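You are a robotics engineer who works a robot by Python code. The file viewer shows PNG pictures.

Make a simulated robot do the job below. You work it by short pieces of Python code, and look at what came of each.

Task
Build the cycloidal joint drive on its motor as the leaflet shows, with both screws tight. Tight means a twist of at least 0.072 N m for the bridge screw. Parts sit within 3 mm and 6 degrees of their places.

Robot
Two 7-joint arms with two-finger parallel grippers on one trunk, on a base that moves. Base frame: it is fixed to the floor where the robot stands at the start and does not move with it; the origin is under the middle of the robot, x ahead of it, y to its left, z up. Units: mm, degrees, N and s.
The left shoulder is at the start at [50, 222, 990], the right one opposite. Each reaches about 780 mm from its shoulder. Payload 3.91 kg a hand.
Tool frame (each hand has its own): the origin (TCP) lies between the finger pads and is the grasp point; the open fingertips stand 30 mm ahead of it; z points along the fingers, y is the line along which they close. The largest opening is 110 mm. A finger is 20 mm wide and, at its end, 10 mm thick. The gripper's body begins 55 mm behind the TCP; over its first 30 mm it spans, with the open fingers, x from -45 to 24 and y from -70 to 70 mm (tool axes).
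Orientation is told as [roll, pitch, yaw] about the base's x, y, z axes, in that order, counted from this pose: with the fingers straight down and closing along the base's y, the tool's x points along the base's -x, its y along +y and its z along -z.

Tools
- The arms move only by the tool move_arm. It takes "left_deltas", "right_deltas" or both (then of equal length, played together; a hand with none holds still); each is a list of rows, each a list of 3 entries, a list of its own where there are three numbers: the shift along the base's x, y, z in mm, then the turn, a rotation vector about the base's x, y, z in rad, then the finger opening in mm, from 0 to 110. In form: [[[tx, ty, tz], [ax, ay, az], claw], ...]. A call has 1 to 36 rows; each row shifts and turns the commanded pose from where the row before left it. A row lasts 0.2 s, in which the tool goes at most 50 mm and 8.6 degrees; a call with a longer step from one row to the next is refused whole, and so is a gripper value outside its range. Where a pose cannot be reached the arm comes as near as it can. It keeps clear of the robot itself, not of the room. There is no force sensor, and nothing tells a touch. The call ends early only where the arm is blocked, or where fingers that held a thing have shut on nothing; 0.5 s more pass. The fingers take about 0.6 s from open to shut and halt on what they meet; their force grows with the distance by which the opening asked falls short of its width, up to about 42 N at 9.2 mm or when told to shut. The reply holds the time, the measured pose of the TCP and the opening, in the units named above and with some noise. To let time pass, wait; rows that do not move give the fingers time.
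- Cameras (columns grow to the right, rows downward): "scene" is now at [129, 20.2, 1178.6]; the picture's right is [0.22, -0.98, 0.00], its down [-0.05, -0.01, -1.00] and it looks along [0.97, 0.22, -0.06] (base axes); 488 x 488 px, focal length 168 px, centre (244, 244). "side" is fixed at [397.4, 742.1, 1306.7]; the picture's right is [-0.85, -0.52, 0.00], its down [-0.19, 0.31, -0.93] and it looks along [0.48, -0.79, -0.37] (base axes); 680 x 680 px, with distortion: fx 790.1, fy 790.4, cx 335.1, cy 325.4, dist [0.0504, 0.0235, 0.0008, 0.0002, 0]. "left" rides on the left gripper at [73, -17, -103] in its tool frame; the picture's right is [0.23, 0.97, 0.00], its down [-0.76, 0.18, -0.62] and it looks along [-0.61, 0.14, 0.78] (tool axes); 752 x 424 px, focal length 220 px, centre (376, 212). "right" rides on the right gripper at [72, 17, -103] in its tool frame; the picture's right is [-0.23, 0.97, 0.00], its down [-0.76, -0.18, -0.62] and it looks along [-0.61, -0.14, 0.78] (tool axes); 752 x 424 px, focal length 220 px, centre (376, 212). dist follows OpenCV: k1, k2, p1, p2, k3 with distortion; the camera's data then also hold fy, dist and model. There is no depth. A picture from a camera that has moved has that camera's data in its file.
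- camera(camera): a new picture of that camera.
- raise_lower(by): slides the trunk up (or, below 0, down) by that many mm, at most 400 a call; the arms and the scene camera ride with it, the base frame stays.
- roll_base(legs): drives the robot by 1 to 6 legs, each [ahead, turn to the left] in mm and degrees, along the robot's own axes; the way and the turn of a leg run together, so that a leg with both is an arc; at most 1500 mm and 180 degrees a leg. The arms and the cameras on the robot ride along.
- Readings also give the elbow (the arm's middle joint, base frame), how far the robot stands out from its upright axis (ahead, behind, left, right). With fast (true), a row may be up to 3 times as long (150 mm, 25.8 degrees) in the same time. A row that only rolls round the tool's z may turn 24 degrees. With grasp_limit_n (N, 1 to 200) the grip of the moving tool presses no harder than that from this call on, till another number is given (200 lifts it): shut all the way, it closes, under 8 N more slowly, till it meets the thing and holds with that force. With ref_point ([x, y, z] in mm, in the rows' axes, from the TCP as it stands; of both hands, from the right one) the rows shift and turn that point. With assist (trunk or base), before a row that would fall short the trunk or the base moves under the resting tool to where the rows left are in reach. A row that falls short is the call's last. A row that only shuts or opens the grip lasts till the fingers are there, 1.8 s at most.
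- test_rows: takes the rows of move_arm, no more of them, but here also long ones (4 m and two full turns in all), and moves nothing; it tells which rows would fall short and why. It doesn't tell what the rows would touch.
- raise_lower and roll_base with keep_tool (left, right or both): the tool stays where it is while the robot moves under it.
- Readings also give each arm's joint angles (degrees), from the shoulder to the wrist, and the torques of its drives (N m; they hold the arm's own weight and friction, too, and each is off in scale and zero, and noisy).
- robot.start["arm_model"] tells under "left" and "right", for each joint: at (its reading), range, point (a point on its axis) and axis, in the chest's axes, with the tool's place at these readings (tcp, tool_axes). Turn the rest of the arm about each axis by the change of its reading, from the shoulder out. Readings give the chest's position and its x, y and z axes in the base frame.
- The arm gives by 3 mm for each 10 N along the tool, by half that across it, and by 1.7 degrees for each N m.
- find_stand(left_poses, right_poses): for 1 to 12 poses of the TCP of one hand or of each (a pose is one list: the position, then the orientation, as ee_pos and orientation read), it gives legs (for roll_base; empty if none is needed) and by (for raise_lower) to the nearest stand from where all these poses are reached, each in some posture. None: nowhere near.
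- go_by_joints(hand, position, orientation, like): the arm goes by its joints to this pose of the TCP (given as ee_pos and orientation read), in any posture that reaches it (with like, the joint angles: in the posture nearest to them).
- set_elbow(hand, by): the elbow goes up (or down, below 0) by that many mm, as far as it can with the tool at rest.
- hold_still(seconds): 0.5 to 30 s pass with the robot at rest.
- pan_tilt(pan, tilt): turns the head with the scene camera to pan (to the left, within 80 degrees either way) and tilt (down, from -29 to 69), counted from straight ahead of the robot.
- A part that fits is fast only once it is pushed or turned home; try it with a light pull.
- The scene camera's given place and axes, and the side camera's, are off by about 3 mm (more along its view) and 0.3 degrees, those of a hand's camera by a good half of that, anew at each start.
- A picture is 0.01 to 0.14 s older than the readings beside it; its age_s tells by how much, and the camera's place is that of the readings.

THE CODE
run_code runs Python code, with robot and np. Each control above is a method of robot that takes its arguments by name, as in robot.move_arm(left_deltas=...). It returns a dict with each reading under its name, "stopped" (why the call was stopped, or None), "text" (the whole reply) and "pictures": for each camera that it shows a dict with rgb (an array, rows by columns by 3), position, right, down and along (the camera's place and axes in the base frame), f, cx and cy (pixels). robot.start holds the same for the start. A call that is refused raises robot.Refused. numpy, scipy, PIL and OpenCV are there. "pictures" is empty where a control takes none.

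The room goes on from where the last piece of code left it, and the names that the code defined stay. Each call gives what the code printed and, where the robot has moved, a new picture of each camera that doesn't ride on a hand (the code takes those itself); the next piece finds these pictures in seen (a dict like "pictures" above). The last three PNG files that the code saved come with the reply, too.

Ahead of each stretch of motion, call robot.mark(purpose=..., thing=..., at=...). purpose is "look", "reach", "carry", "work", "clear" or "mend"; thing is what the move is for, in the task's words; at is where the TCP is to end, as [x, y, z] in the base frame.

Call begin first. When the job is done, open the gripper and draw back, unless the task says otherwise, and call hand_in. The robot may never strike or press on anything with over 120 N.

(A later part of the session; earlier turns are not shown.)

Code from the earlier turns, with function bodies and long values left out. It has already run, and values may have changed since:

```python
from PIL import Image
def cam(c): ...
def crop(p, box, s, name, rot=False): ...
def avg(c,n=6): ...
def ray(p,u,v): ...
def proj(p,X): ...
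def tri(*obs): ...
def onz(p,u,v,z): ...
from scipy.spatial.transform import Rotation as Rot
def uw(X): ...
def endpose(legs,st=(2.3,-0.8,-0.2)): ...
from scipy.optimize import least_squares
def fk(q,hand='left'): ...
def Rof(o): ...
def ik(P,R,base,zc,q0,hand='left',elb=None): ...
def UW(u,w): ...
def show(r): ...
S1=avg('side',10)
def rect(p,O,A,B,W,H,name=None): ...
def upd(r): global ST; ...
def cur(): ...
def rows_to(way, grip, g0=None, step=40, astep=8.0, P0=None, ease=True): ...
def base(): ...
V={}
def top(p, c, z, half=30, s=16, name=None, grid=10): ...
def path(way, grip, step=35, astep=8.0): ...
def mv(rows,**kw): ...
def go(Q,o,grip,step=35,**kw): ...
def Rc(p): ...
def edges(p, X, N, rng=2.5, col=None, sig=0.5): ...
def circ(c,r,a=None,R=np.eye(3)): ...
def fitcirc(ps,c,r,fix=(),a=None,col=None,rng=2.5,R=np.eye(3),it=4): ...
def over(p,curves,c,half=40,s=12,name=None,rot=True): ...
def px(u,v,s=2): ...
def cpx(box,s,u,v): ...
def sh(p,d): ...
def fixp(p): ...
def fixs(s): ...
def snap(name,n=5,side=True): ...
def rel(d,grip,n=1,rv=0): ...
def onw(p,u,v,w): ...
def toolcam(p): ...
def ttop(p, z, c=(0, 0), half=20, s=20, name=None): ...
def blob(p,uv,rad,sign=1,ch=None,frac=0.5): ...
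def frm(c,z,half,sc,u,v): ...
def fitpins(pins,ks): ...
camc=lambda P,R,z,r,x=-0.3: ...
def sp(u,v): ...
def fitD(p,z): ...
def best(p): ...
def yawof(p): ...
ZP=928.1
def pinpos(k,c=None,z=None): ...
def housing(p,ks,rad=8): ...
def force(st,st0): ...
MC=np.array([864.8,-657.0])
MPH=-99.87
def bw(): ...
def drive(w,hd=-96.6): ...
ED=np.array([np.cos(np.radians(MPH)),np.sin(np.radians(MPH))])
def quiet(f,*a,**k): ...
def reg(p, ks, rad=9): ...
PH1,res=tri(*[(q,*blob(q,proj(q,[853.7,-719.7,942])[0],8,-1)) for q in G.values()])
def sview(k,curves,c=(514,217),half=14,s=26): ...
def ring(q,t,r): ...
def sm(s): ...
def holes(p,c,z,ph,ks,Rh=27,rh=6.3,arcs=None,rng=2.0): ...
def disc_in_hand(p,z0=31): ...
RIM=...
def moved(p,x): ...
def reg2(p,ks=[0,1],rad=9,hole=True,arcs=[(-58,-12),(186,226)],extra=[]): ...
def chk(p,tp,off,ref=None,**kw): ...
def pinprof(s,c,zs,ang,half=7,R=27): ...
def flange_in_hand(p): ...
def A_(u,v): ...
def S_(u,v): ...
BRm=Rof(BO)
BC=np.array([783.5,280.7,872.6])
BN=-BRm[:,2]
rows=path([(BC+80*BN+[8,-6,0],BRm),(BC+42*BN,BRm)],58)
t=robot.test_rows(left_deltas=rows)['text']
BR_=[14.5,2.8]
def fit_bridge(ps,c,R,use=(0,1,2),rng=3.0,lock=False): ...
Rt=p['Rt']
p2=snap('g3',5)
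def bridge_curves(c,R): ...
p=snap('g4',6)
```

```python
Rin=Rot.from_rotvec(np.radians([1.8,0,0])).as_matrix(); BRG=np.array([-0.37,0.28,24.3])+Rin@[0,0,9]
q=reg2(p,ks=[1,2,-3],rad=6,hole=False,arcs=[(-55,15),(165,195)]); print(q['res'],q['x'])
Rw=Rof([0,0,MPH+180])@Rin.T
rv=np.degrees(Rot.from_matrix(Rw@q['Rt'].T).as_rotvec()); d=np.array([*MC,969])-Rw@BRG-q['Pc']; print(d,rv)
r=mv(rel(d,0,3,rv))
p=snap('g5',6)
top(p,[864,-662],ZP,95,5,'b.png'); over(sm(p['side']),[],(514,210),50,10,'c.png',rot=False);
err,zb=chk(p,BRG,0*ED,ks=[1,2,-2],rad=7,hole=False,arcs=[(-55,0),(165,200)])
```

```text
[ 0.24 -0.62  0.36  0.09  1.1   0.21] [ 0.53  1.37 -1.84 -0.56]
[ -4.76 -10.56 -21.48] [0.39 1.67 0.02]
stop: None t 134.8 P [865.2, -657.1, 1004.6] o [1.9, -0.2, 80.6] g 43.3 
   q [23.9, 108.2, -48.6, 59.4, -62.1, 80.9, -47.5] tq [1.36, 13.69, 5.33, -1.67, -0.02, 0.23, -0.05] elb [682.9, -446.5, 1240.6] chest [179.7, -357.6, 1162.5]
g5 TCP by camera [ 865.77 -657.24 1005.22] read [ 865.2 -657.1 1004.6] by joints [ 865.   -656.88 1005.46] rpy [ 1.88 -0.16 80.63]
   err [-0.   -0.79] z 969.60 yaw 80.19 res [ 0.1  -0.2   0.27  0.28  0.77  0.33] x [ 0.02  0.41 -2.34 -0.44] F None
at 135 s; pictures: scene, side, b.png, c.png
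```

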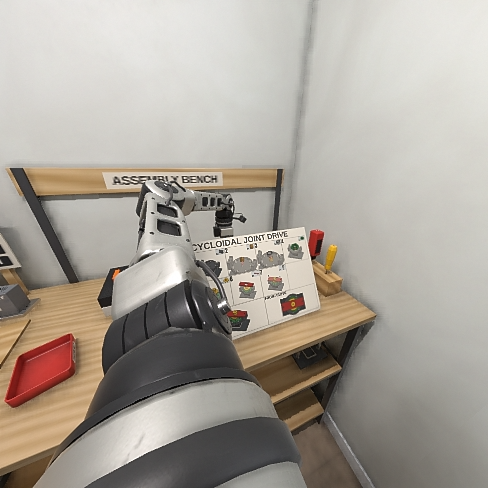

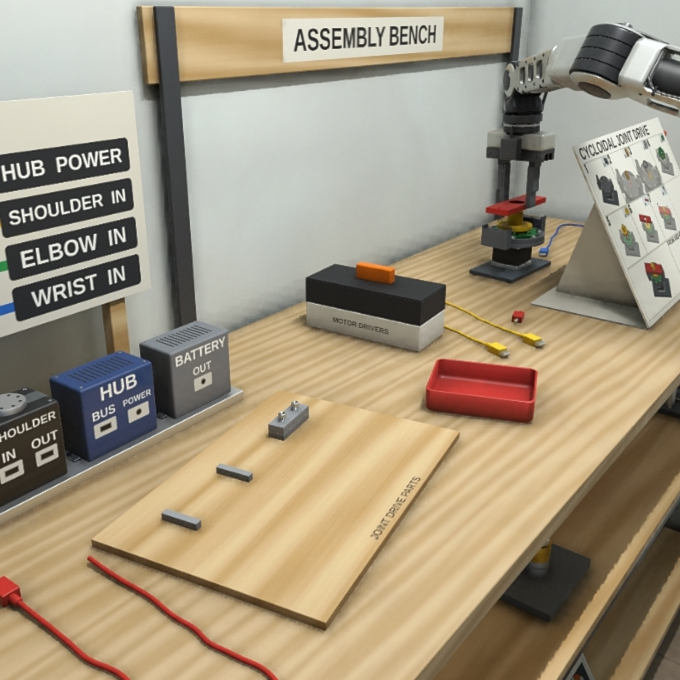

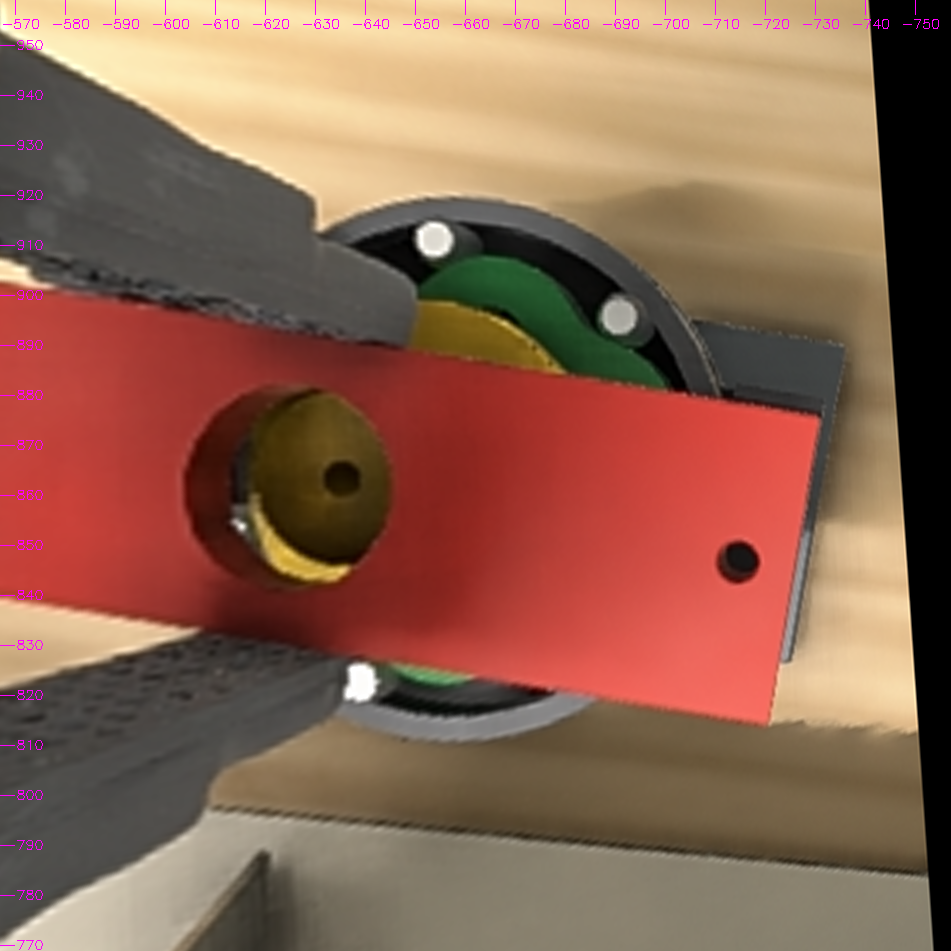

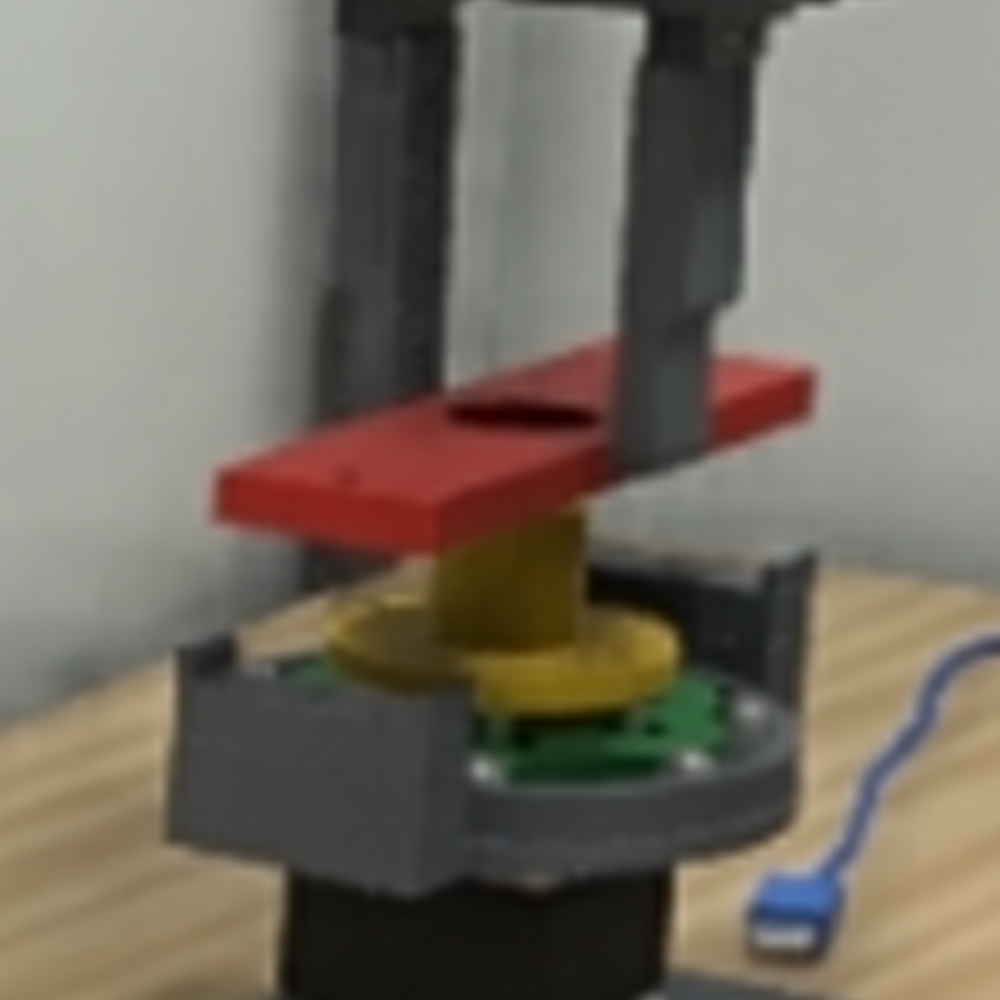

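```python
def reg3(p,ks=[1,2],rad=7,arcs=[(-55,0),(168,200)],circs=[],wy=3):
    x0=np.r_[best(p)-p['Pc'],(p['o'][2]-yawof(p)[2])/2-0.04]; x=x0.copy()
    for it in range(3):
        q=moved(p,x)
        X=pinpos(np.array(ks)) if len(ks) else np.zeros((0,3)); uv=np.array([blob(q,u,rad,ch=[.5,0,.5]) for u in proj(q,X)]).reshape(-1,2)
        cs=[circ(RIM[:3],RIM[3],np.arange(a,b,2.5)) for a,b in arcs]; ob=[edges(q,*c,3 if it==0 else 1.5,[1,.7,0]) for c in cs]
        for c_,r_,a_,col in circs:
            cs.append(circ(c_,r_,a_)); ob.append(edges(q,*cs[-1],3 if it==0 else 1.5,col))
        def f(y):
            m=moved(p,y); return np.r_[(proj(m,X)-uv).ravel(),*[0.35*((proj(m,c[0])-e)*n).sum(1)*(w>3) for c,(e,n,w) in zip(cs,ob)],wy*(y[3]-x0[3]),0.15*(y[:3]-x0[:3])]
        o=least_squares(f,x,loss='soft_l1',f_scale=0.2); x=o.x
    q=moved(p,x); q['res']=np.r_[o.fun[:2*len(X)],np.sqrt(np.mean(o.fun**2))]; q['x']=x; return q
def chk3(p,tp,tgt,ref=None,**kw):
    q=reg3(p,**kw); h=q['Pc']+q['Rt']@np.array(tp); err=np.array(tgt)[:2]-h[:2]; p['reg']=q
    print('   err',err,'z %.2f'%h[2],'rpy',yawof(q),'res',q['res'],'x',q['x'],'F',None if ref is None else force(p['st'],V[ref]['st'])); return err,h[2]
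HUBH=([864.8,-656.8,966.3],2.85,np.arange(0,360,15),[1,1,0])
err,zb=chk3(p,BRG,MC,circs=[HUBH])
q=p['reg']
over(q,[circ(HUBH[0],14)[0],circ(HUBH[0],2.85)[0],circ(q['Pc']+q['Rt']@BRG,14.5)[0],pinpos(np.array([1,2,-2]))],HUBH[0],45,11,'a.png');
```

```text
err [ 0.27 -0.45] z 970.14 rpy [ 1.88 -0.16 80.56] res [ 0.11 -0.14  0.05  0.04  0.15] x [-0.25  0.07 -1.81 -0.07] F None
at 135 s; pictures: a.png
```

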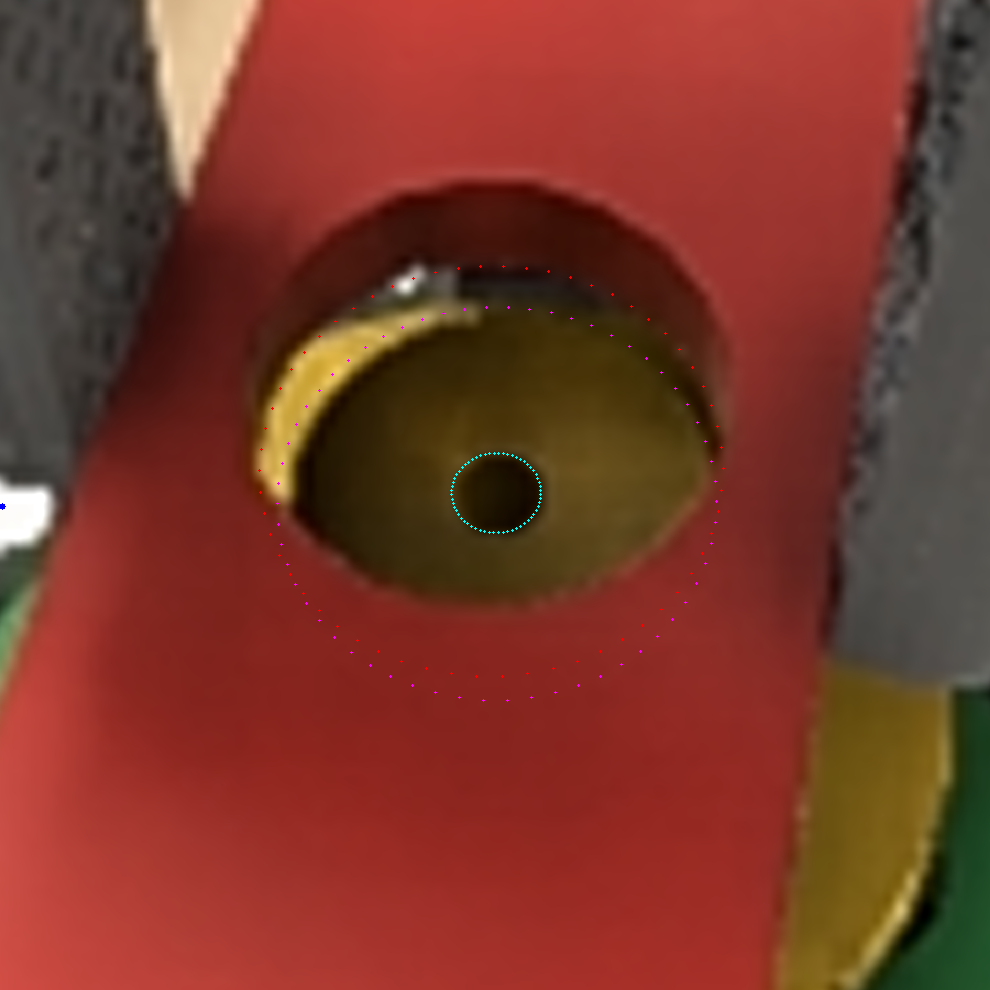

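```python
robot.mark(purpose='work',thing='bridge',at=[865.5,-657,975])
r=mv(rel([0.25,-0.3,-2.5],0,1,-0.4)+rel([0,0,-5],0,3))
p=snap('g6',5,False); err,zb=chk3(p,BRG,MC,circs=[HUBH],ref='g5')
if zb<964:
    r=mv(rel([.5*err[0],.5*err[1],949.5-zb],0,4))
    p=snap('g7',5); err,zb=chk3(p,BRG,MC,circs=[HUBH],ref='g5',ks=[1],rad=8,arcs=[(-55,-5),(180,205)])
    fit_bridge([toolcam(p)],np.array([0,0,24.5]),np.eye(3),use=(1,3,4,5,6),rng=2)
    over(sm(p['side']),[],(514,220),40,12,'c.png',rot=False)
top(p['reg'],[860,-690],945,50,9,'b.png');
```

```text
stop: None t 136.0 P [864.3, -658.3, 997.1] o [1.9, -0.2, 80.1] g 43.3 
   q [23.9, 107.6, -49.3, 59.5, -62.2, 79.9, -47.8] tq [2.08, 13.5, 5.21, -1.45, 0.17, 0.15, -0.07] elb [685.0, -443.1, 1236.2] chest [179.7, -357.6, 1162.5]
g6 TCP by camera [ 863.96 -657.9   997.04] read [ 864.3 -658.3  997.1] by joints [ 865.05 -657.81  997.71] rpy [ 1.95 -0.08 80.07]
   err [ 0.4 -0.1] z 962.48 rpy [ 1.95 -0.08 79.98] res [ 0.45 -0.66  0.28 -0.33  0.2 ] x [ 1.48  0.39 -1.28 -0.1 ] F [0.47 0.81 0.26]
stop: None t 137.0 P [865.0, -658.3, 984.0] o [1.9, -0.2, 80.1] g 43.3 
   q [24.1, 106.8, -51.0, 59.6, -61.8, 78.2, -48.0] tq [1.5, 13.91, 5.12, -1.39, 0.01, 0.09, 0.01] elb [682.8, -447.5, 1236.9] chest [179.7, -357.6, 1162.5]
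g7 TCP by camera [ 864.23 -657.86  984.95] read [ 865.  -658.3  984. ] by joints [ 865.21 -657.59  985.05] rpy [ 1.9  -0.1  80.01]
   err [ 0.13 -0.79] z 950.24 rpy [ 1.9  -0.1  79.97] res [ 0.54 -1.18  0.22] x [ 1.45  1.04 -1.43 -0.04] F [-0.28  0.54  0.52]
bridge [-0.44  0.18 23.44] turn [3.4  0.22 0.08] rms 0.25321521704427047
at 137 s; pictures: scene, side, c.png, b.png
```

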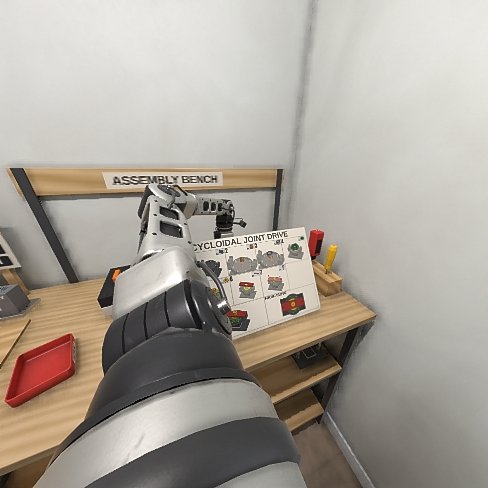

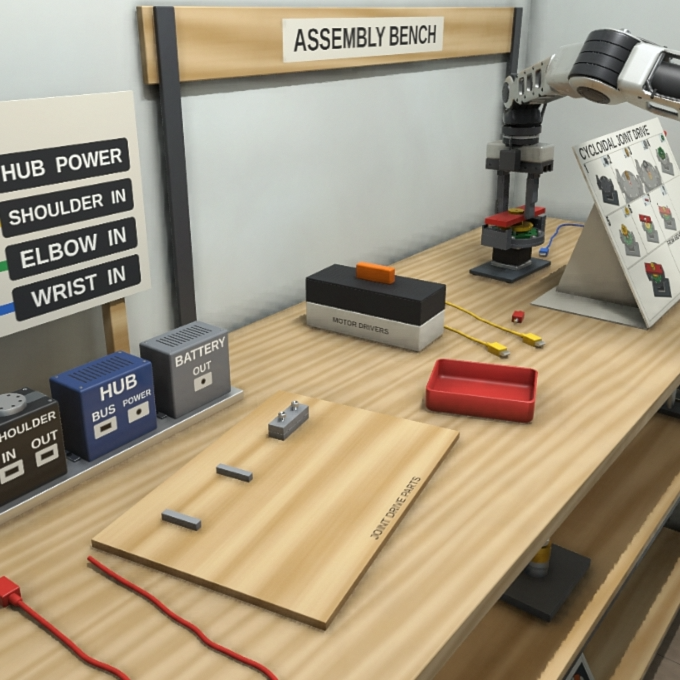

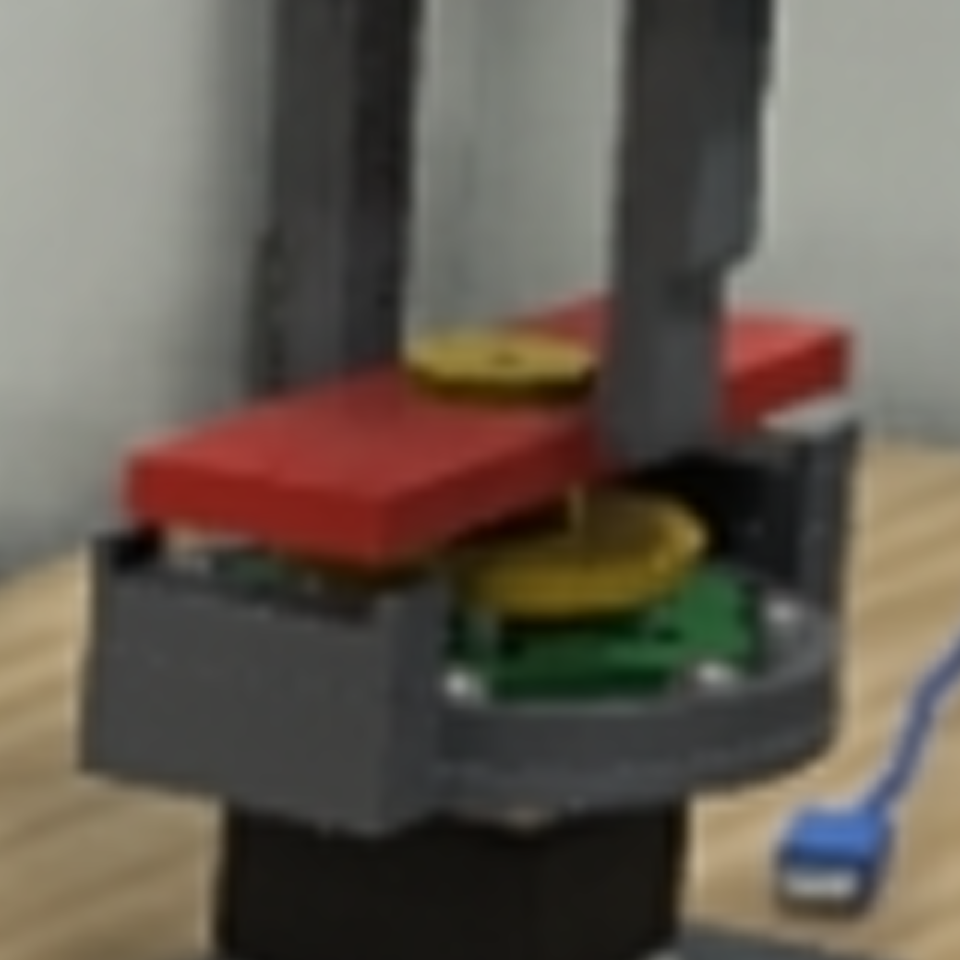

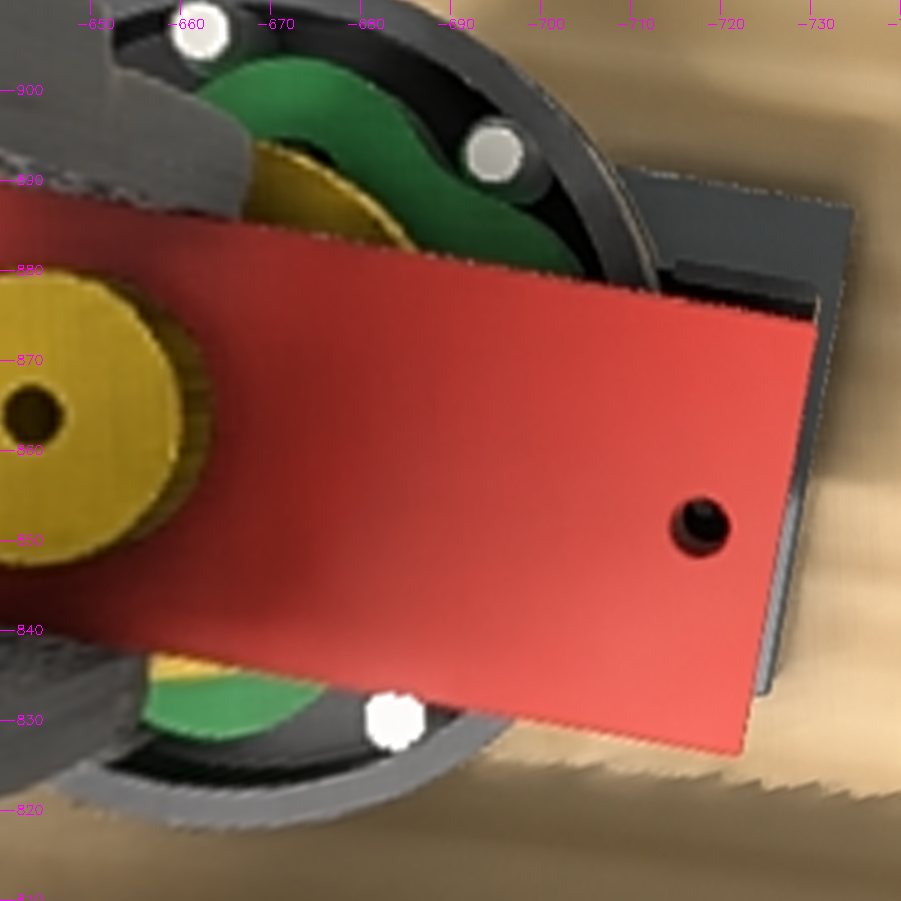

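```python
err,zb=chk3(p,BRG,MC,ks=[1,2,-1],rad=8,arcs=[(-55,-5),(180,215)])
r=mv(rel([0.1,0,-8.7],0,4,0.1)+rel([0,0,-6.5],0,3))
p=snap('g8',5); err,zb=chk3(p,BRG,MC,ks=[1,-1],rad=9,arcs=[(-55,-10),(185,215)],ref='g5')
q=p['reg']; print('hub hole',fitcirc([q],[*MC,966.3],2.85,fix='z',col=[1,1,0]))
print('screw hole',fitcirc([q],[*PH1[:2],950.8],2.8,fix='z',col=[1,0,0]),PH1)
over(sm(p['side']),[],(514,220),40,12,'c.png',rot=False)
top(p['reg'],[860,-690],950.7,50,9,'b.png');
```

```text
err [ 0.25 -0.22] z 949.47 rpy [ 1.9  -0.1  80.01] res [ 0.3  -0.    0.09  0.25  0.77 -0.07  0.18] x [ 1.33  0.47 -2.2   0.01] F None
stop: None t 138.6 P [866.1, -659.0, 974.1] o [1.4, -0.1, 80.1] g 43.3 
   q [24.1, 106.2, -52.3, 59.7, -61.7, 76.4, -48.0] tq [-0.15, 10.36, 2.95, -0.52, -0.05, -0.12, 0.04] elb [683.3, -449.0, 1229.7] chest [178.4, -357.5, 1160.9]
g8 TCP by camera [ 864.63 -657.9   975.43] read [ 866.1 -659.   974.1] by joints [ 865.64 -657.7   974.36] rpy [ 1.4   0.01 80.05]
   err [-0.2  -0.14] z 939.95 rpy [ 1.4   0.01 80.03] res [ 0.65  0.12  1.06 -0.07  0.24] x [ 1.1   0.54 -2.2  -0.03] F [-1.16  0.92  9.49]
hub hole (array([ 864.88, -657.98,  966.3 ,    2.84]), np.float64(0.08915993103843581))
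screw hole (array([ 853.94, -719.92,  950.8 ,    2.87]), np.float64(0.09912236730565616)) [ 853.89 -719.83  941.73]
at 139 s; pictures: scene, side, c.png, b.png
```

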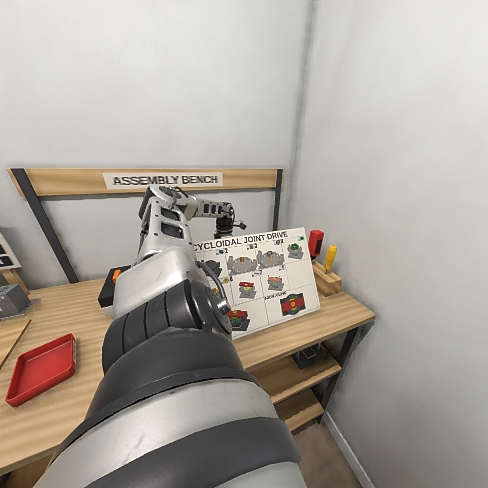

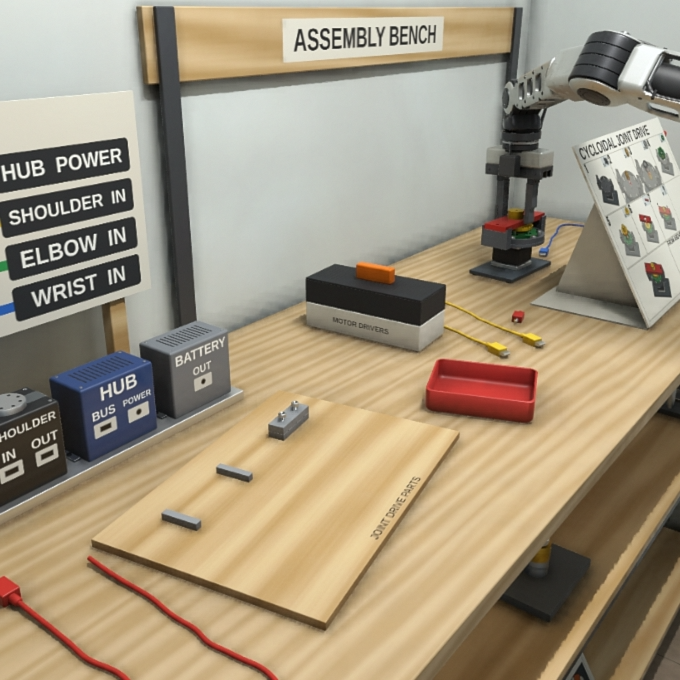

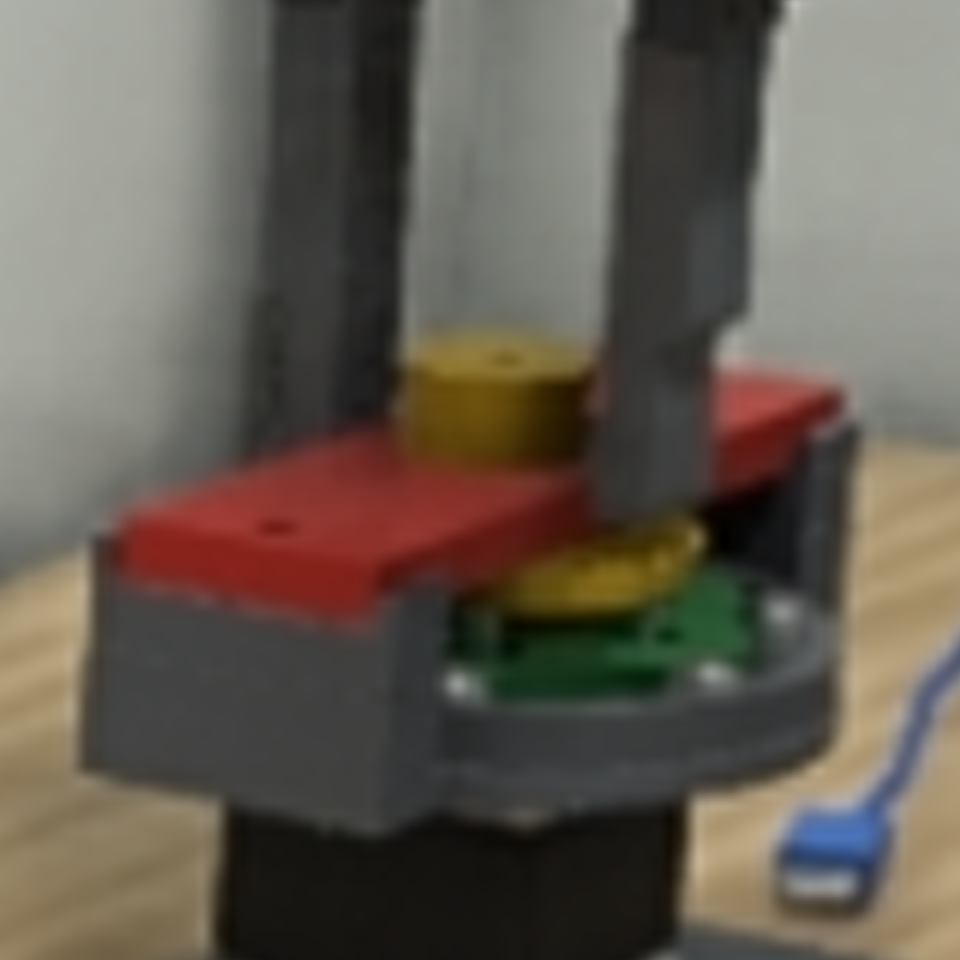

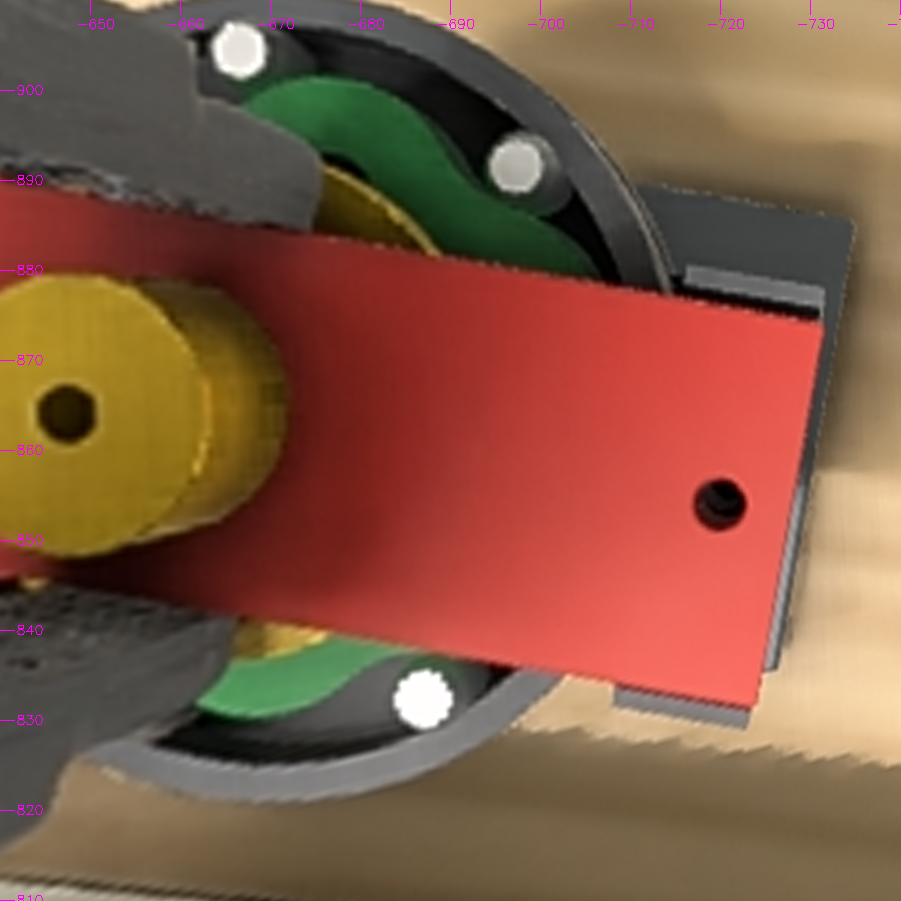

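```python
robot.mark(purpose='clear',thing='bridge',at=[865,-657,1020])
rv=np.degrees(Rot.from_matrix(Rof([0,0,80.1])@Rof([1.9,-0.15,80.1]).T).as_rotvec())
r=mv(rel([0,0,4],0,1)+rel([0,0,0],55)+rel([0,0,26],55,2)+rel([0,0,24],30,1,rv),grasp_limit_n=16)
p=snap('g9',8)
q=reg3(p,ks=[1,2],rad=7,arcs=[(-55,10),(160,215)]); print(q['res'],q['x']); p['reg']=q
H1=MC+64*ED; H2=MC-64*ED; ZB=950.5
print('hub hole',fitcirc([q],[*MC,966.3],2.85,fix='z',col=[1,1,0]))
print('screw hole 1',fitcirc([q],[*H1,ZB],2.8,fix='z',col=[1,0,0]),H1)
print('screw hole 2',fitcirc([q],[*H2,ZB],2.8,fix='z',col=[1,0,0]),H2)
top(q,[864,-657],ZB,90,5,'a.png'); over(sm(p['side']),[],(514,230),45,10,'b.png',rot=False)
Image.fromarray(np.hstack([top(V['b1'],[866,82],882,25,14),over(S1,[],(289,413),25,14,rot=False)[[*range(700),699]]])).save('c.png')
```

```text
stop: None t 140.4 P [864.4, -657.8, 1022.7] o [-0.2, 0.0, 80.6] g 39.2 
   q [23.9, 111.0, -48.0, 61.9, -62.3, 80.3, -46.2] tq [1.04, 13.04, 5.57, -1.91, -0.08, 0.24, -0.09] elb [677.9, -436.7, 1250.1] chest [179.0, -359.0, 1161.7]
g9 TCP by camera [ 865.06 -657.67 1023.26] read [ 864.4 -657.8 1022.7] by joints [ 864.06 -658.19 1023.2 ] rpy [-0.26 -0.03 80.44]
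[ 0.25 -0.25  0.04  0.05  0.18] [-0.1   0.75 -2.42  0.02]
hub hole (array([ 864.97, -657.96,  966.3 ,    2.72]), np.float64(0.06952780736931898))
screw hole 1 (array([ 854.19, -719.74,  950.5 ,    2.83]), np.float64(0.11161003352808761)) [ 853.83 -720.05]
screw hole 2 (array([ 875.93, -595.33,  950.5 ,    2.61]), np.float64(0.08888711523370665)) [ 875.77 -593.95]
at 141 s; pictures: scene, side, a.png, b.png, c.png
```

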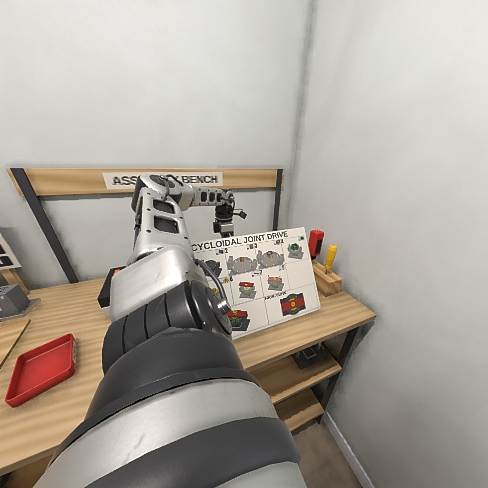

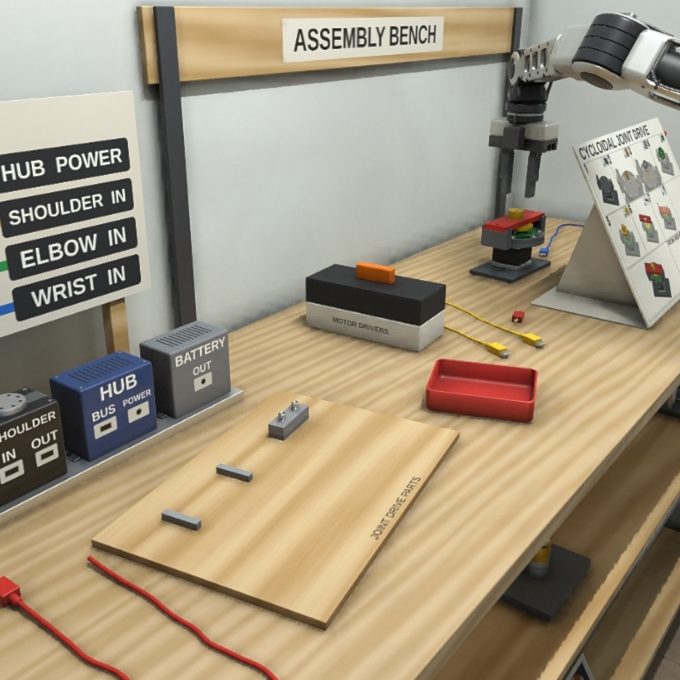

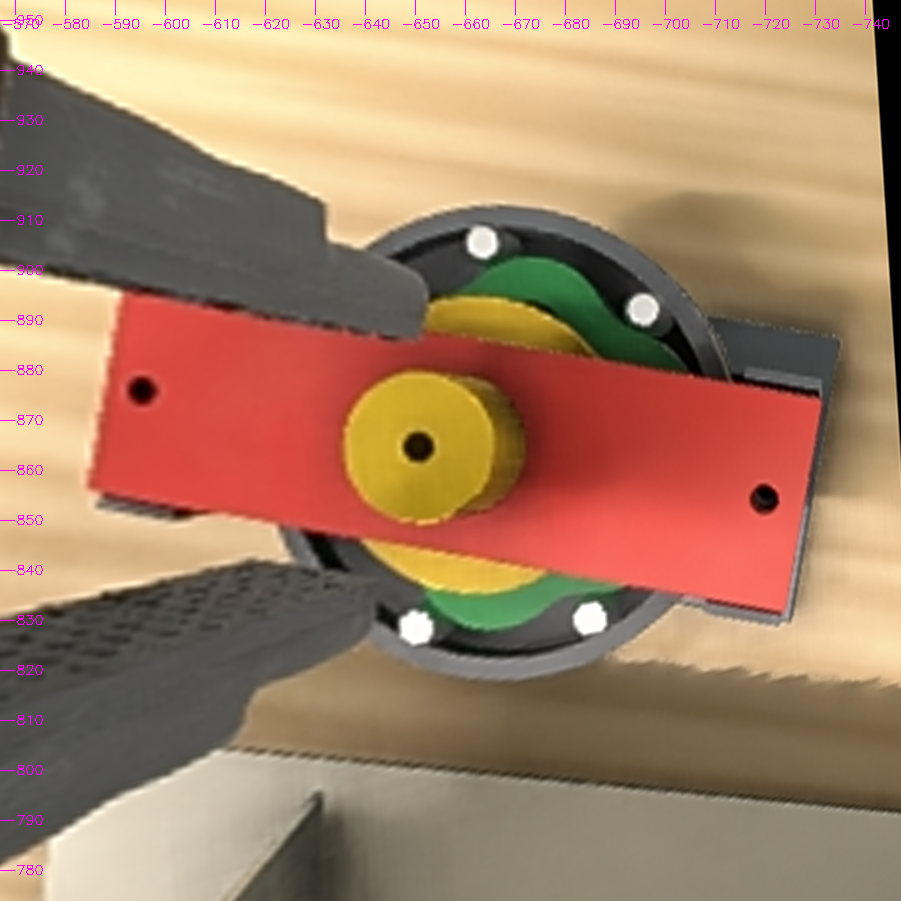

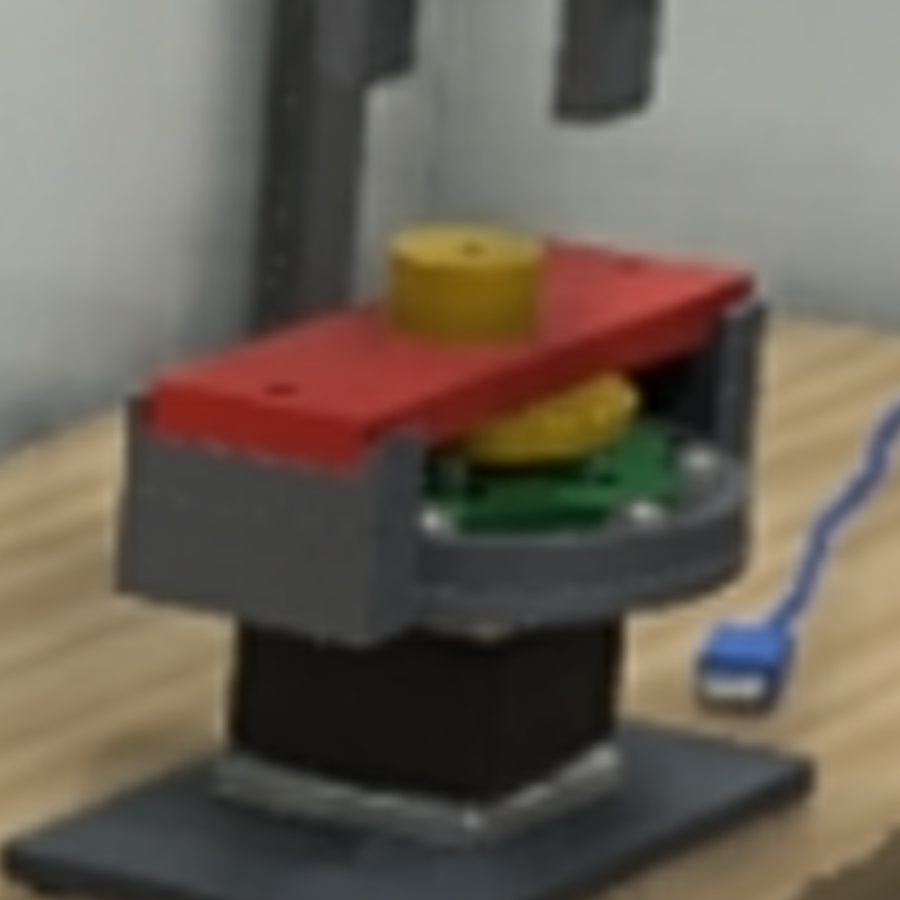

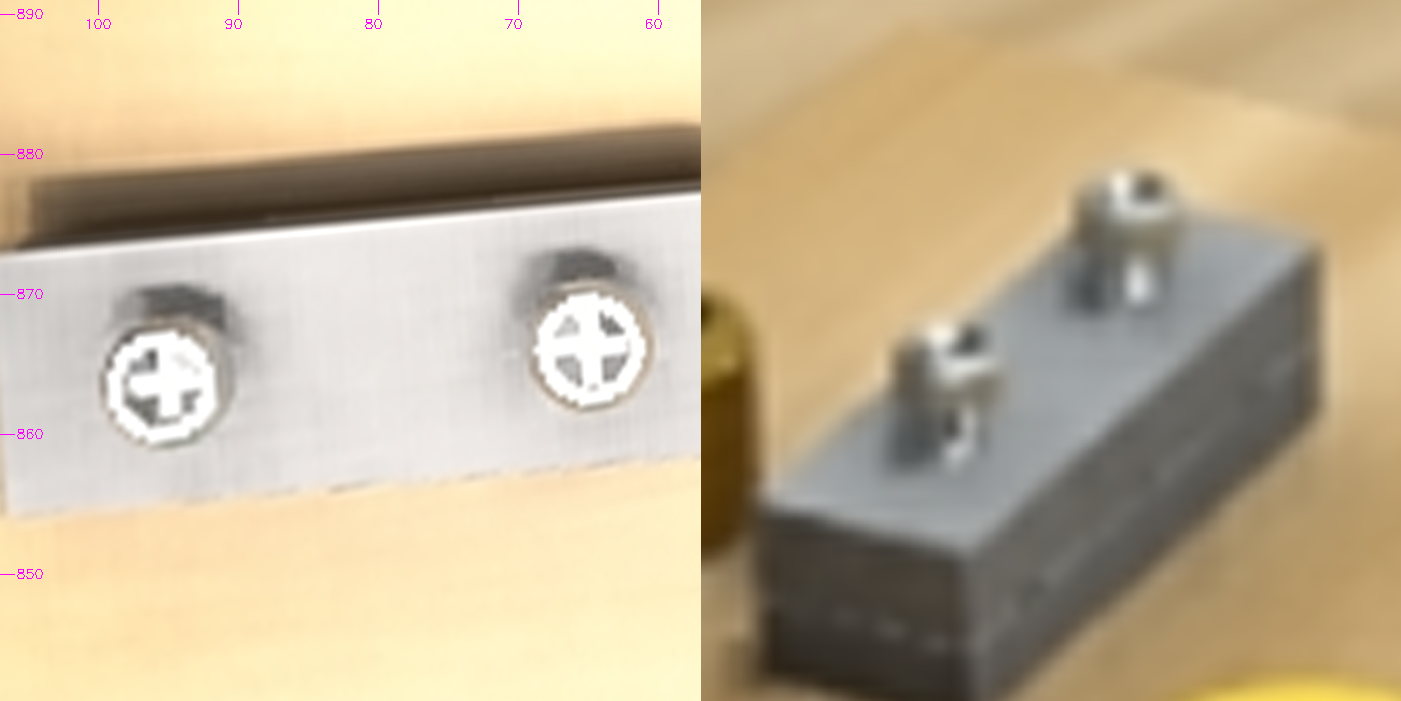

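```python
def B_(u,v): return [866+25-v/14,82+25-u/14,882]
SA,res=tri((V['b1'],*proj(V['b1'],B_(163,386))[0]),(S1,264+(947-701)/14,388+348/14));print(SA,res)
SB,res=tri((V['b1'],*proj(V['b1'],B_(590,348))[0]),(S1,264+(1129-701)/14,388+197/14));print(SB,res)
print(tri((V['a3'],*proj(V['a3'],[890+30-818/16,100+30-521/16,876.5])[0]),(V['b1'],*proj(V['b1'],B_(163,386))[0])))
robot.mark(purpose='reach',thing='first screw',at=[867,65.5,910])
drive(290)
rows=path([([872,58,965],80.1),([867,65.5,924],80.1)],22); t=robot.test_rows(left_deltas=rows)['text']; print(t)
if t.startswith('every'):
    r=mv(rows)
    p=snap('s1',8)
    top(p,[866,70],SB[2],35,14,'a.png'); over(p['side'],[],(294,395),40,11,'b.png',rot=False);
```

```text
[864.5   95.44 884.08] [array([-1.5,  1. ]), array([ 0.9, -0.1])]
[867.15  65.46 883.96] [array([-1.9,  1.5]), array([ 0.8, -0.1])]
(array([864.64,  94.75, 889.2 ]), [array([-1.6, -0.8]), array([-0.6,  2. ])])
drive None [245.5, 260.6, -96.2] [214.42 286.72] TCP [933.4, -39.3, 1022.1] [-0.2, -0.1, 80.5] g 31.2 elb [745.9, 180.4, 1251.6]
every row is in reach
stop: None t 145.9 P [868.1, 66.2, 923.4] o [0.1, -0.2, 80.0] g 22.9 
   q [37.0, 125.3, -84.2, 95.3, -58.7, 51.3, -43.3] tq [-2.0, 10.64, 4.89, -1.69, 0.01, 0.26, -0.01] elb [727.8, 249.1, 1285.5] chest [247.7, 260.4, 1160.7]
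s1 TCP by camera [866.01  66.99 925.25] read [868.1  66.2 923.4] by joints [866.95  67.17 923.71] rpy [ 0.12 -0.16 80.06]
at 146 s; pictures: scene, side, a.png, b.png
```

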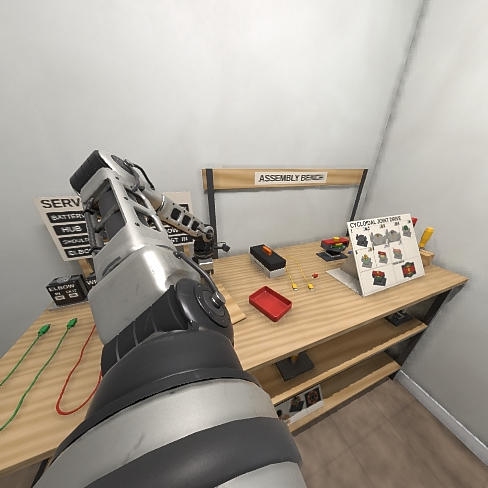

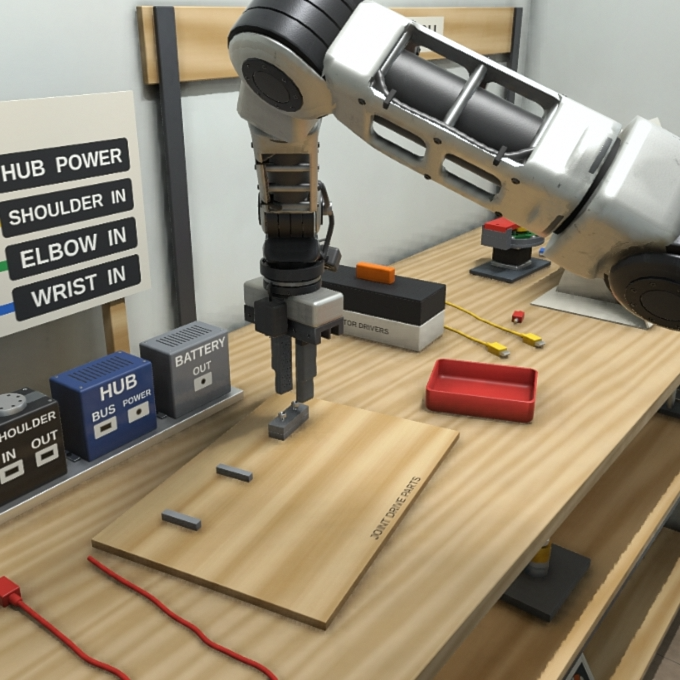

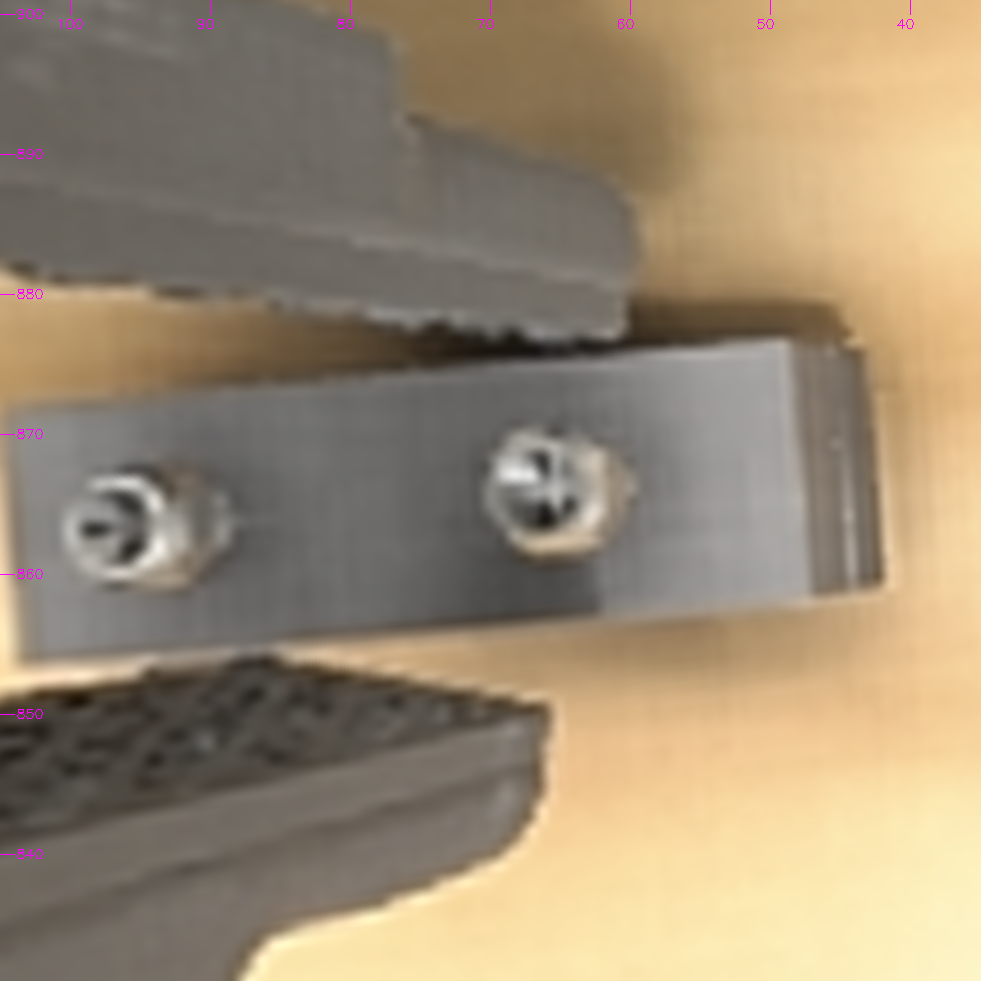

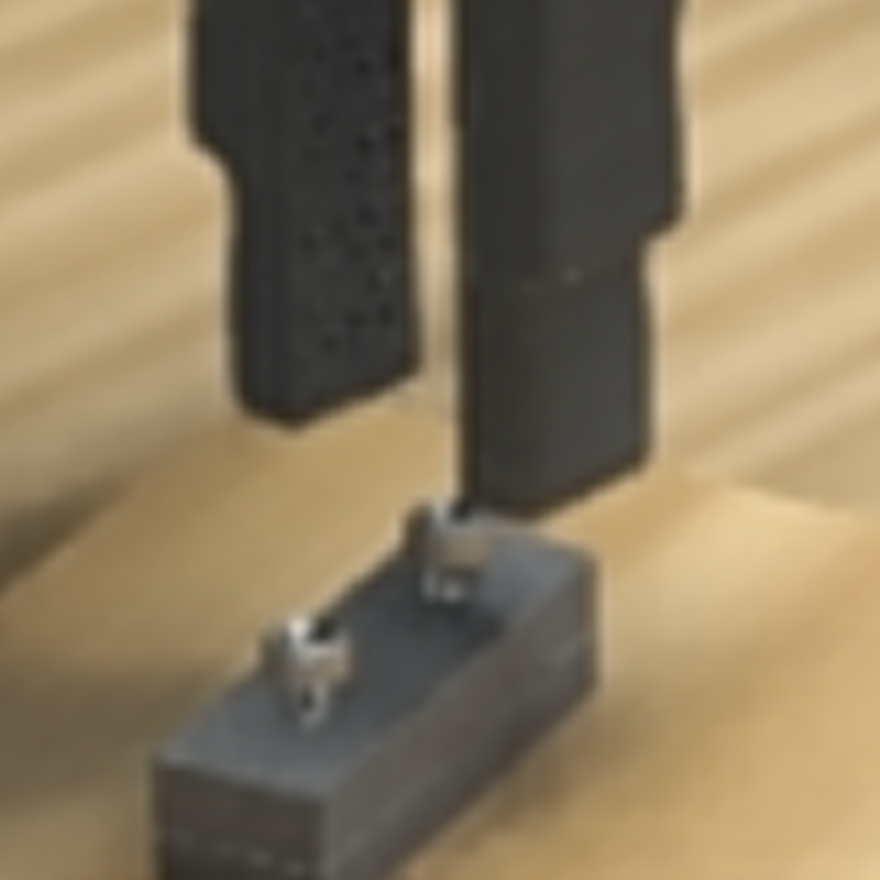

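```python
r=mv(rel([0,-1.7,-7],18,1)+rel([0,0,-9.8],18,2)+rel([0,0,0],18)+rel([0,0,0],0),grasp_limit_n=14)
p=snap('s2',6)
robot.mark(purpose='carry',thing='first screw',at=[*H1.round(1),984])
r=mv(rel([0,0,12],0,3)+rel([0,0,18],0,2))
p2=snap('s3',10)
Image.fromarray(np.hstack([ttop(p,22.6,half=18,s=20),ttop(p2,22.6,half=18,s=20)])).save('a.png'); over(p2['side'],[],(294,385),35,13,'b.png',rot=False);
```

```text
stop: None t 147.5 P [867.9, 65.1, 906.9] o [0.2, 0.2, 80.0] g 8.1 
   q [37.1, 123.1, -86.1, 94.4, -58.8, 49.1, -43.4] tq [-0.94, 10.68, 4.37, -1.56, 0.09, 0.07, -0.08] elb [731.2, 243.7, 1282.0] chest [247.8, 260.4, 1160.7]
s2 TCP by camera [866.74  66.   907.35] read [867.9  65.1 906.9] by joints [866.87  65.97 906.32] rpy [ 0.22  0.26 80.04]
stop: None t 148.9 P [868.4, 64.3, 938.7] o [0.3, 0.2, 80.0] g 8.2 
   q [36.8, 126.6, -82.4, 95.4, -57.7, 53.2, -43.8] tq [-1.05, 10.79, 4.49, -1.89, 0.1, 0.24, -0.08] elb [720.8, 251.6, 1291.1] chest [247.7, 260.4, 1160.7]
s3 TCP by camera [867.71  64.82 938.09] read [868.4  64.3 938.7] by joints [866.58  64.68 937.2 ] rpy [ 0.21  0.13 80.01]
at 149 s; pictures: scene, side, a.png, b.png
```

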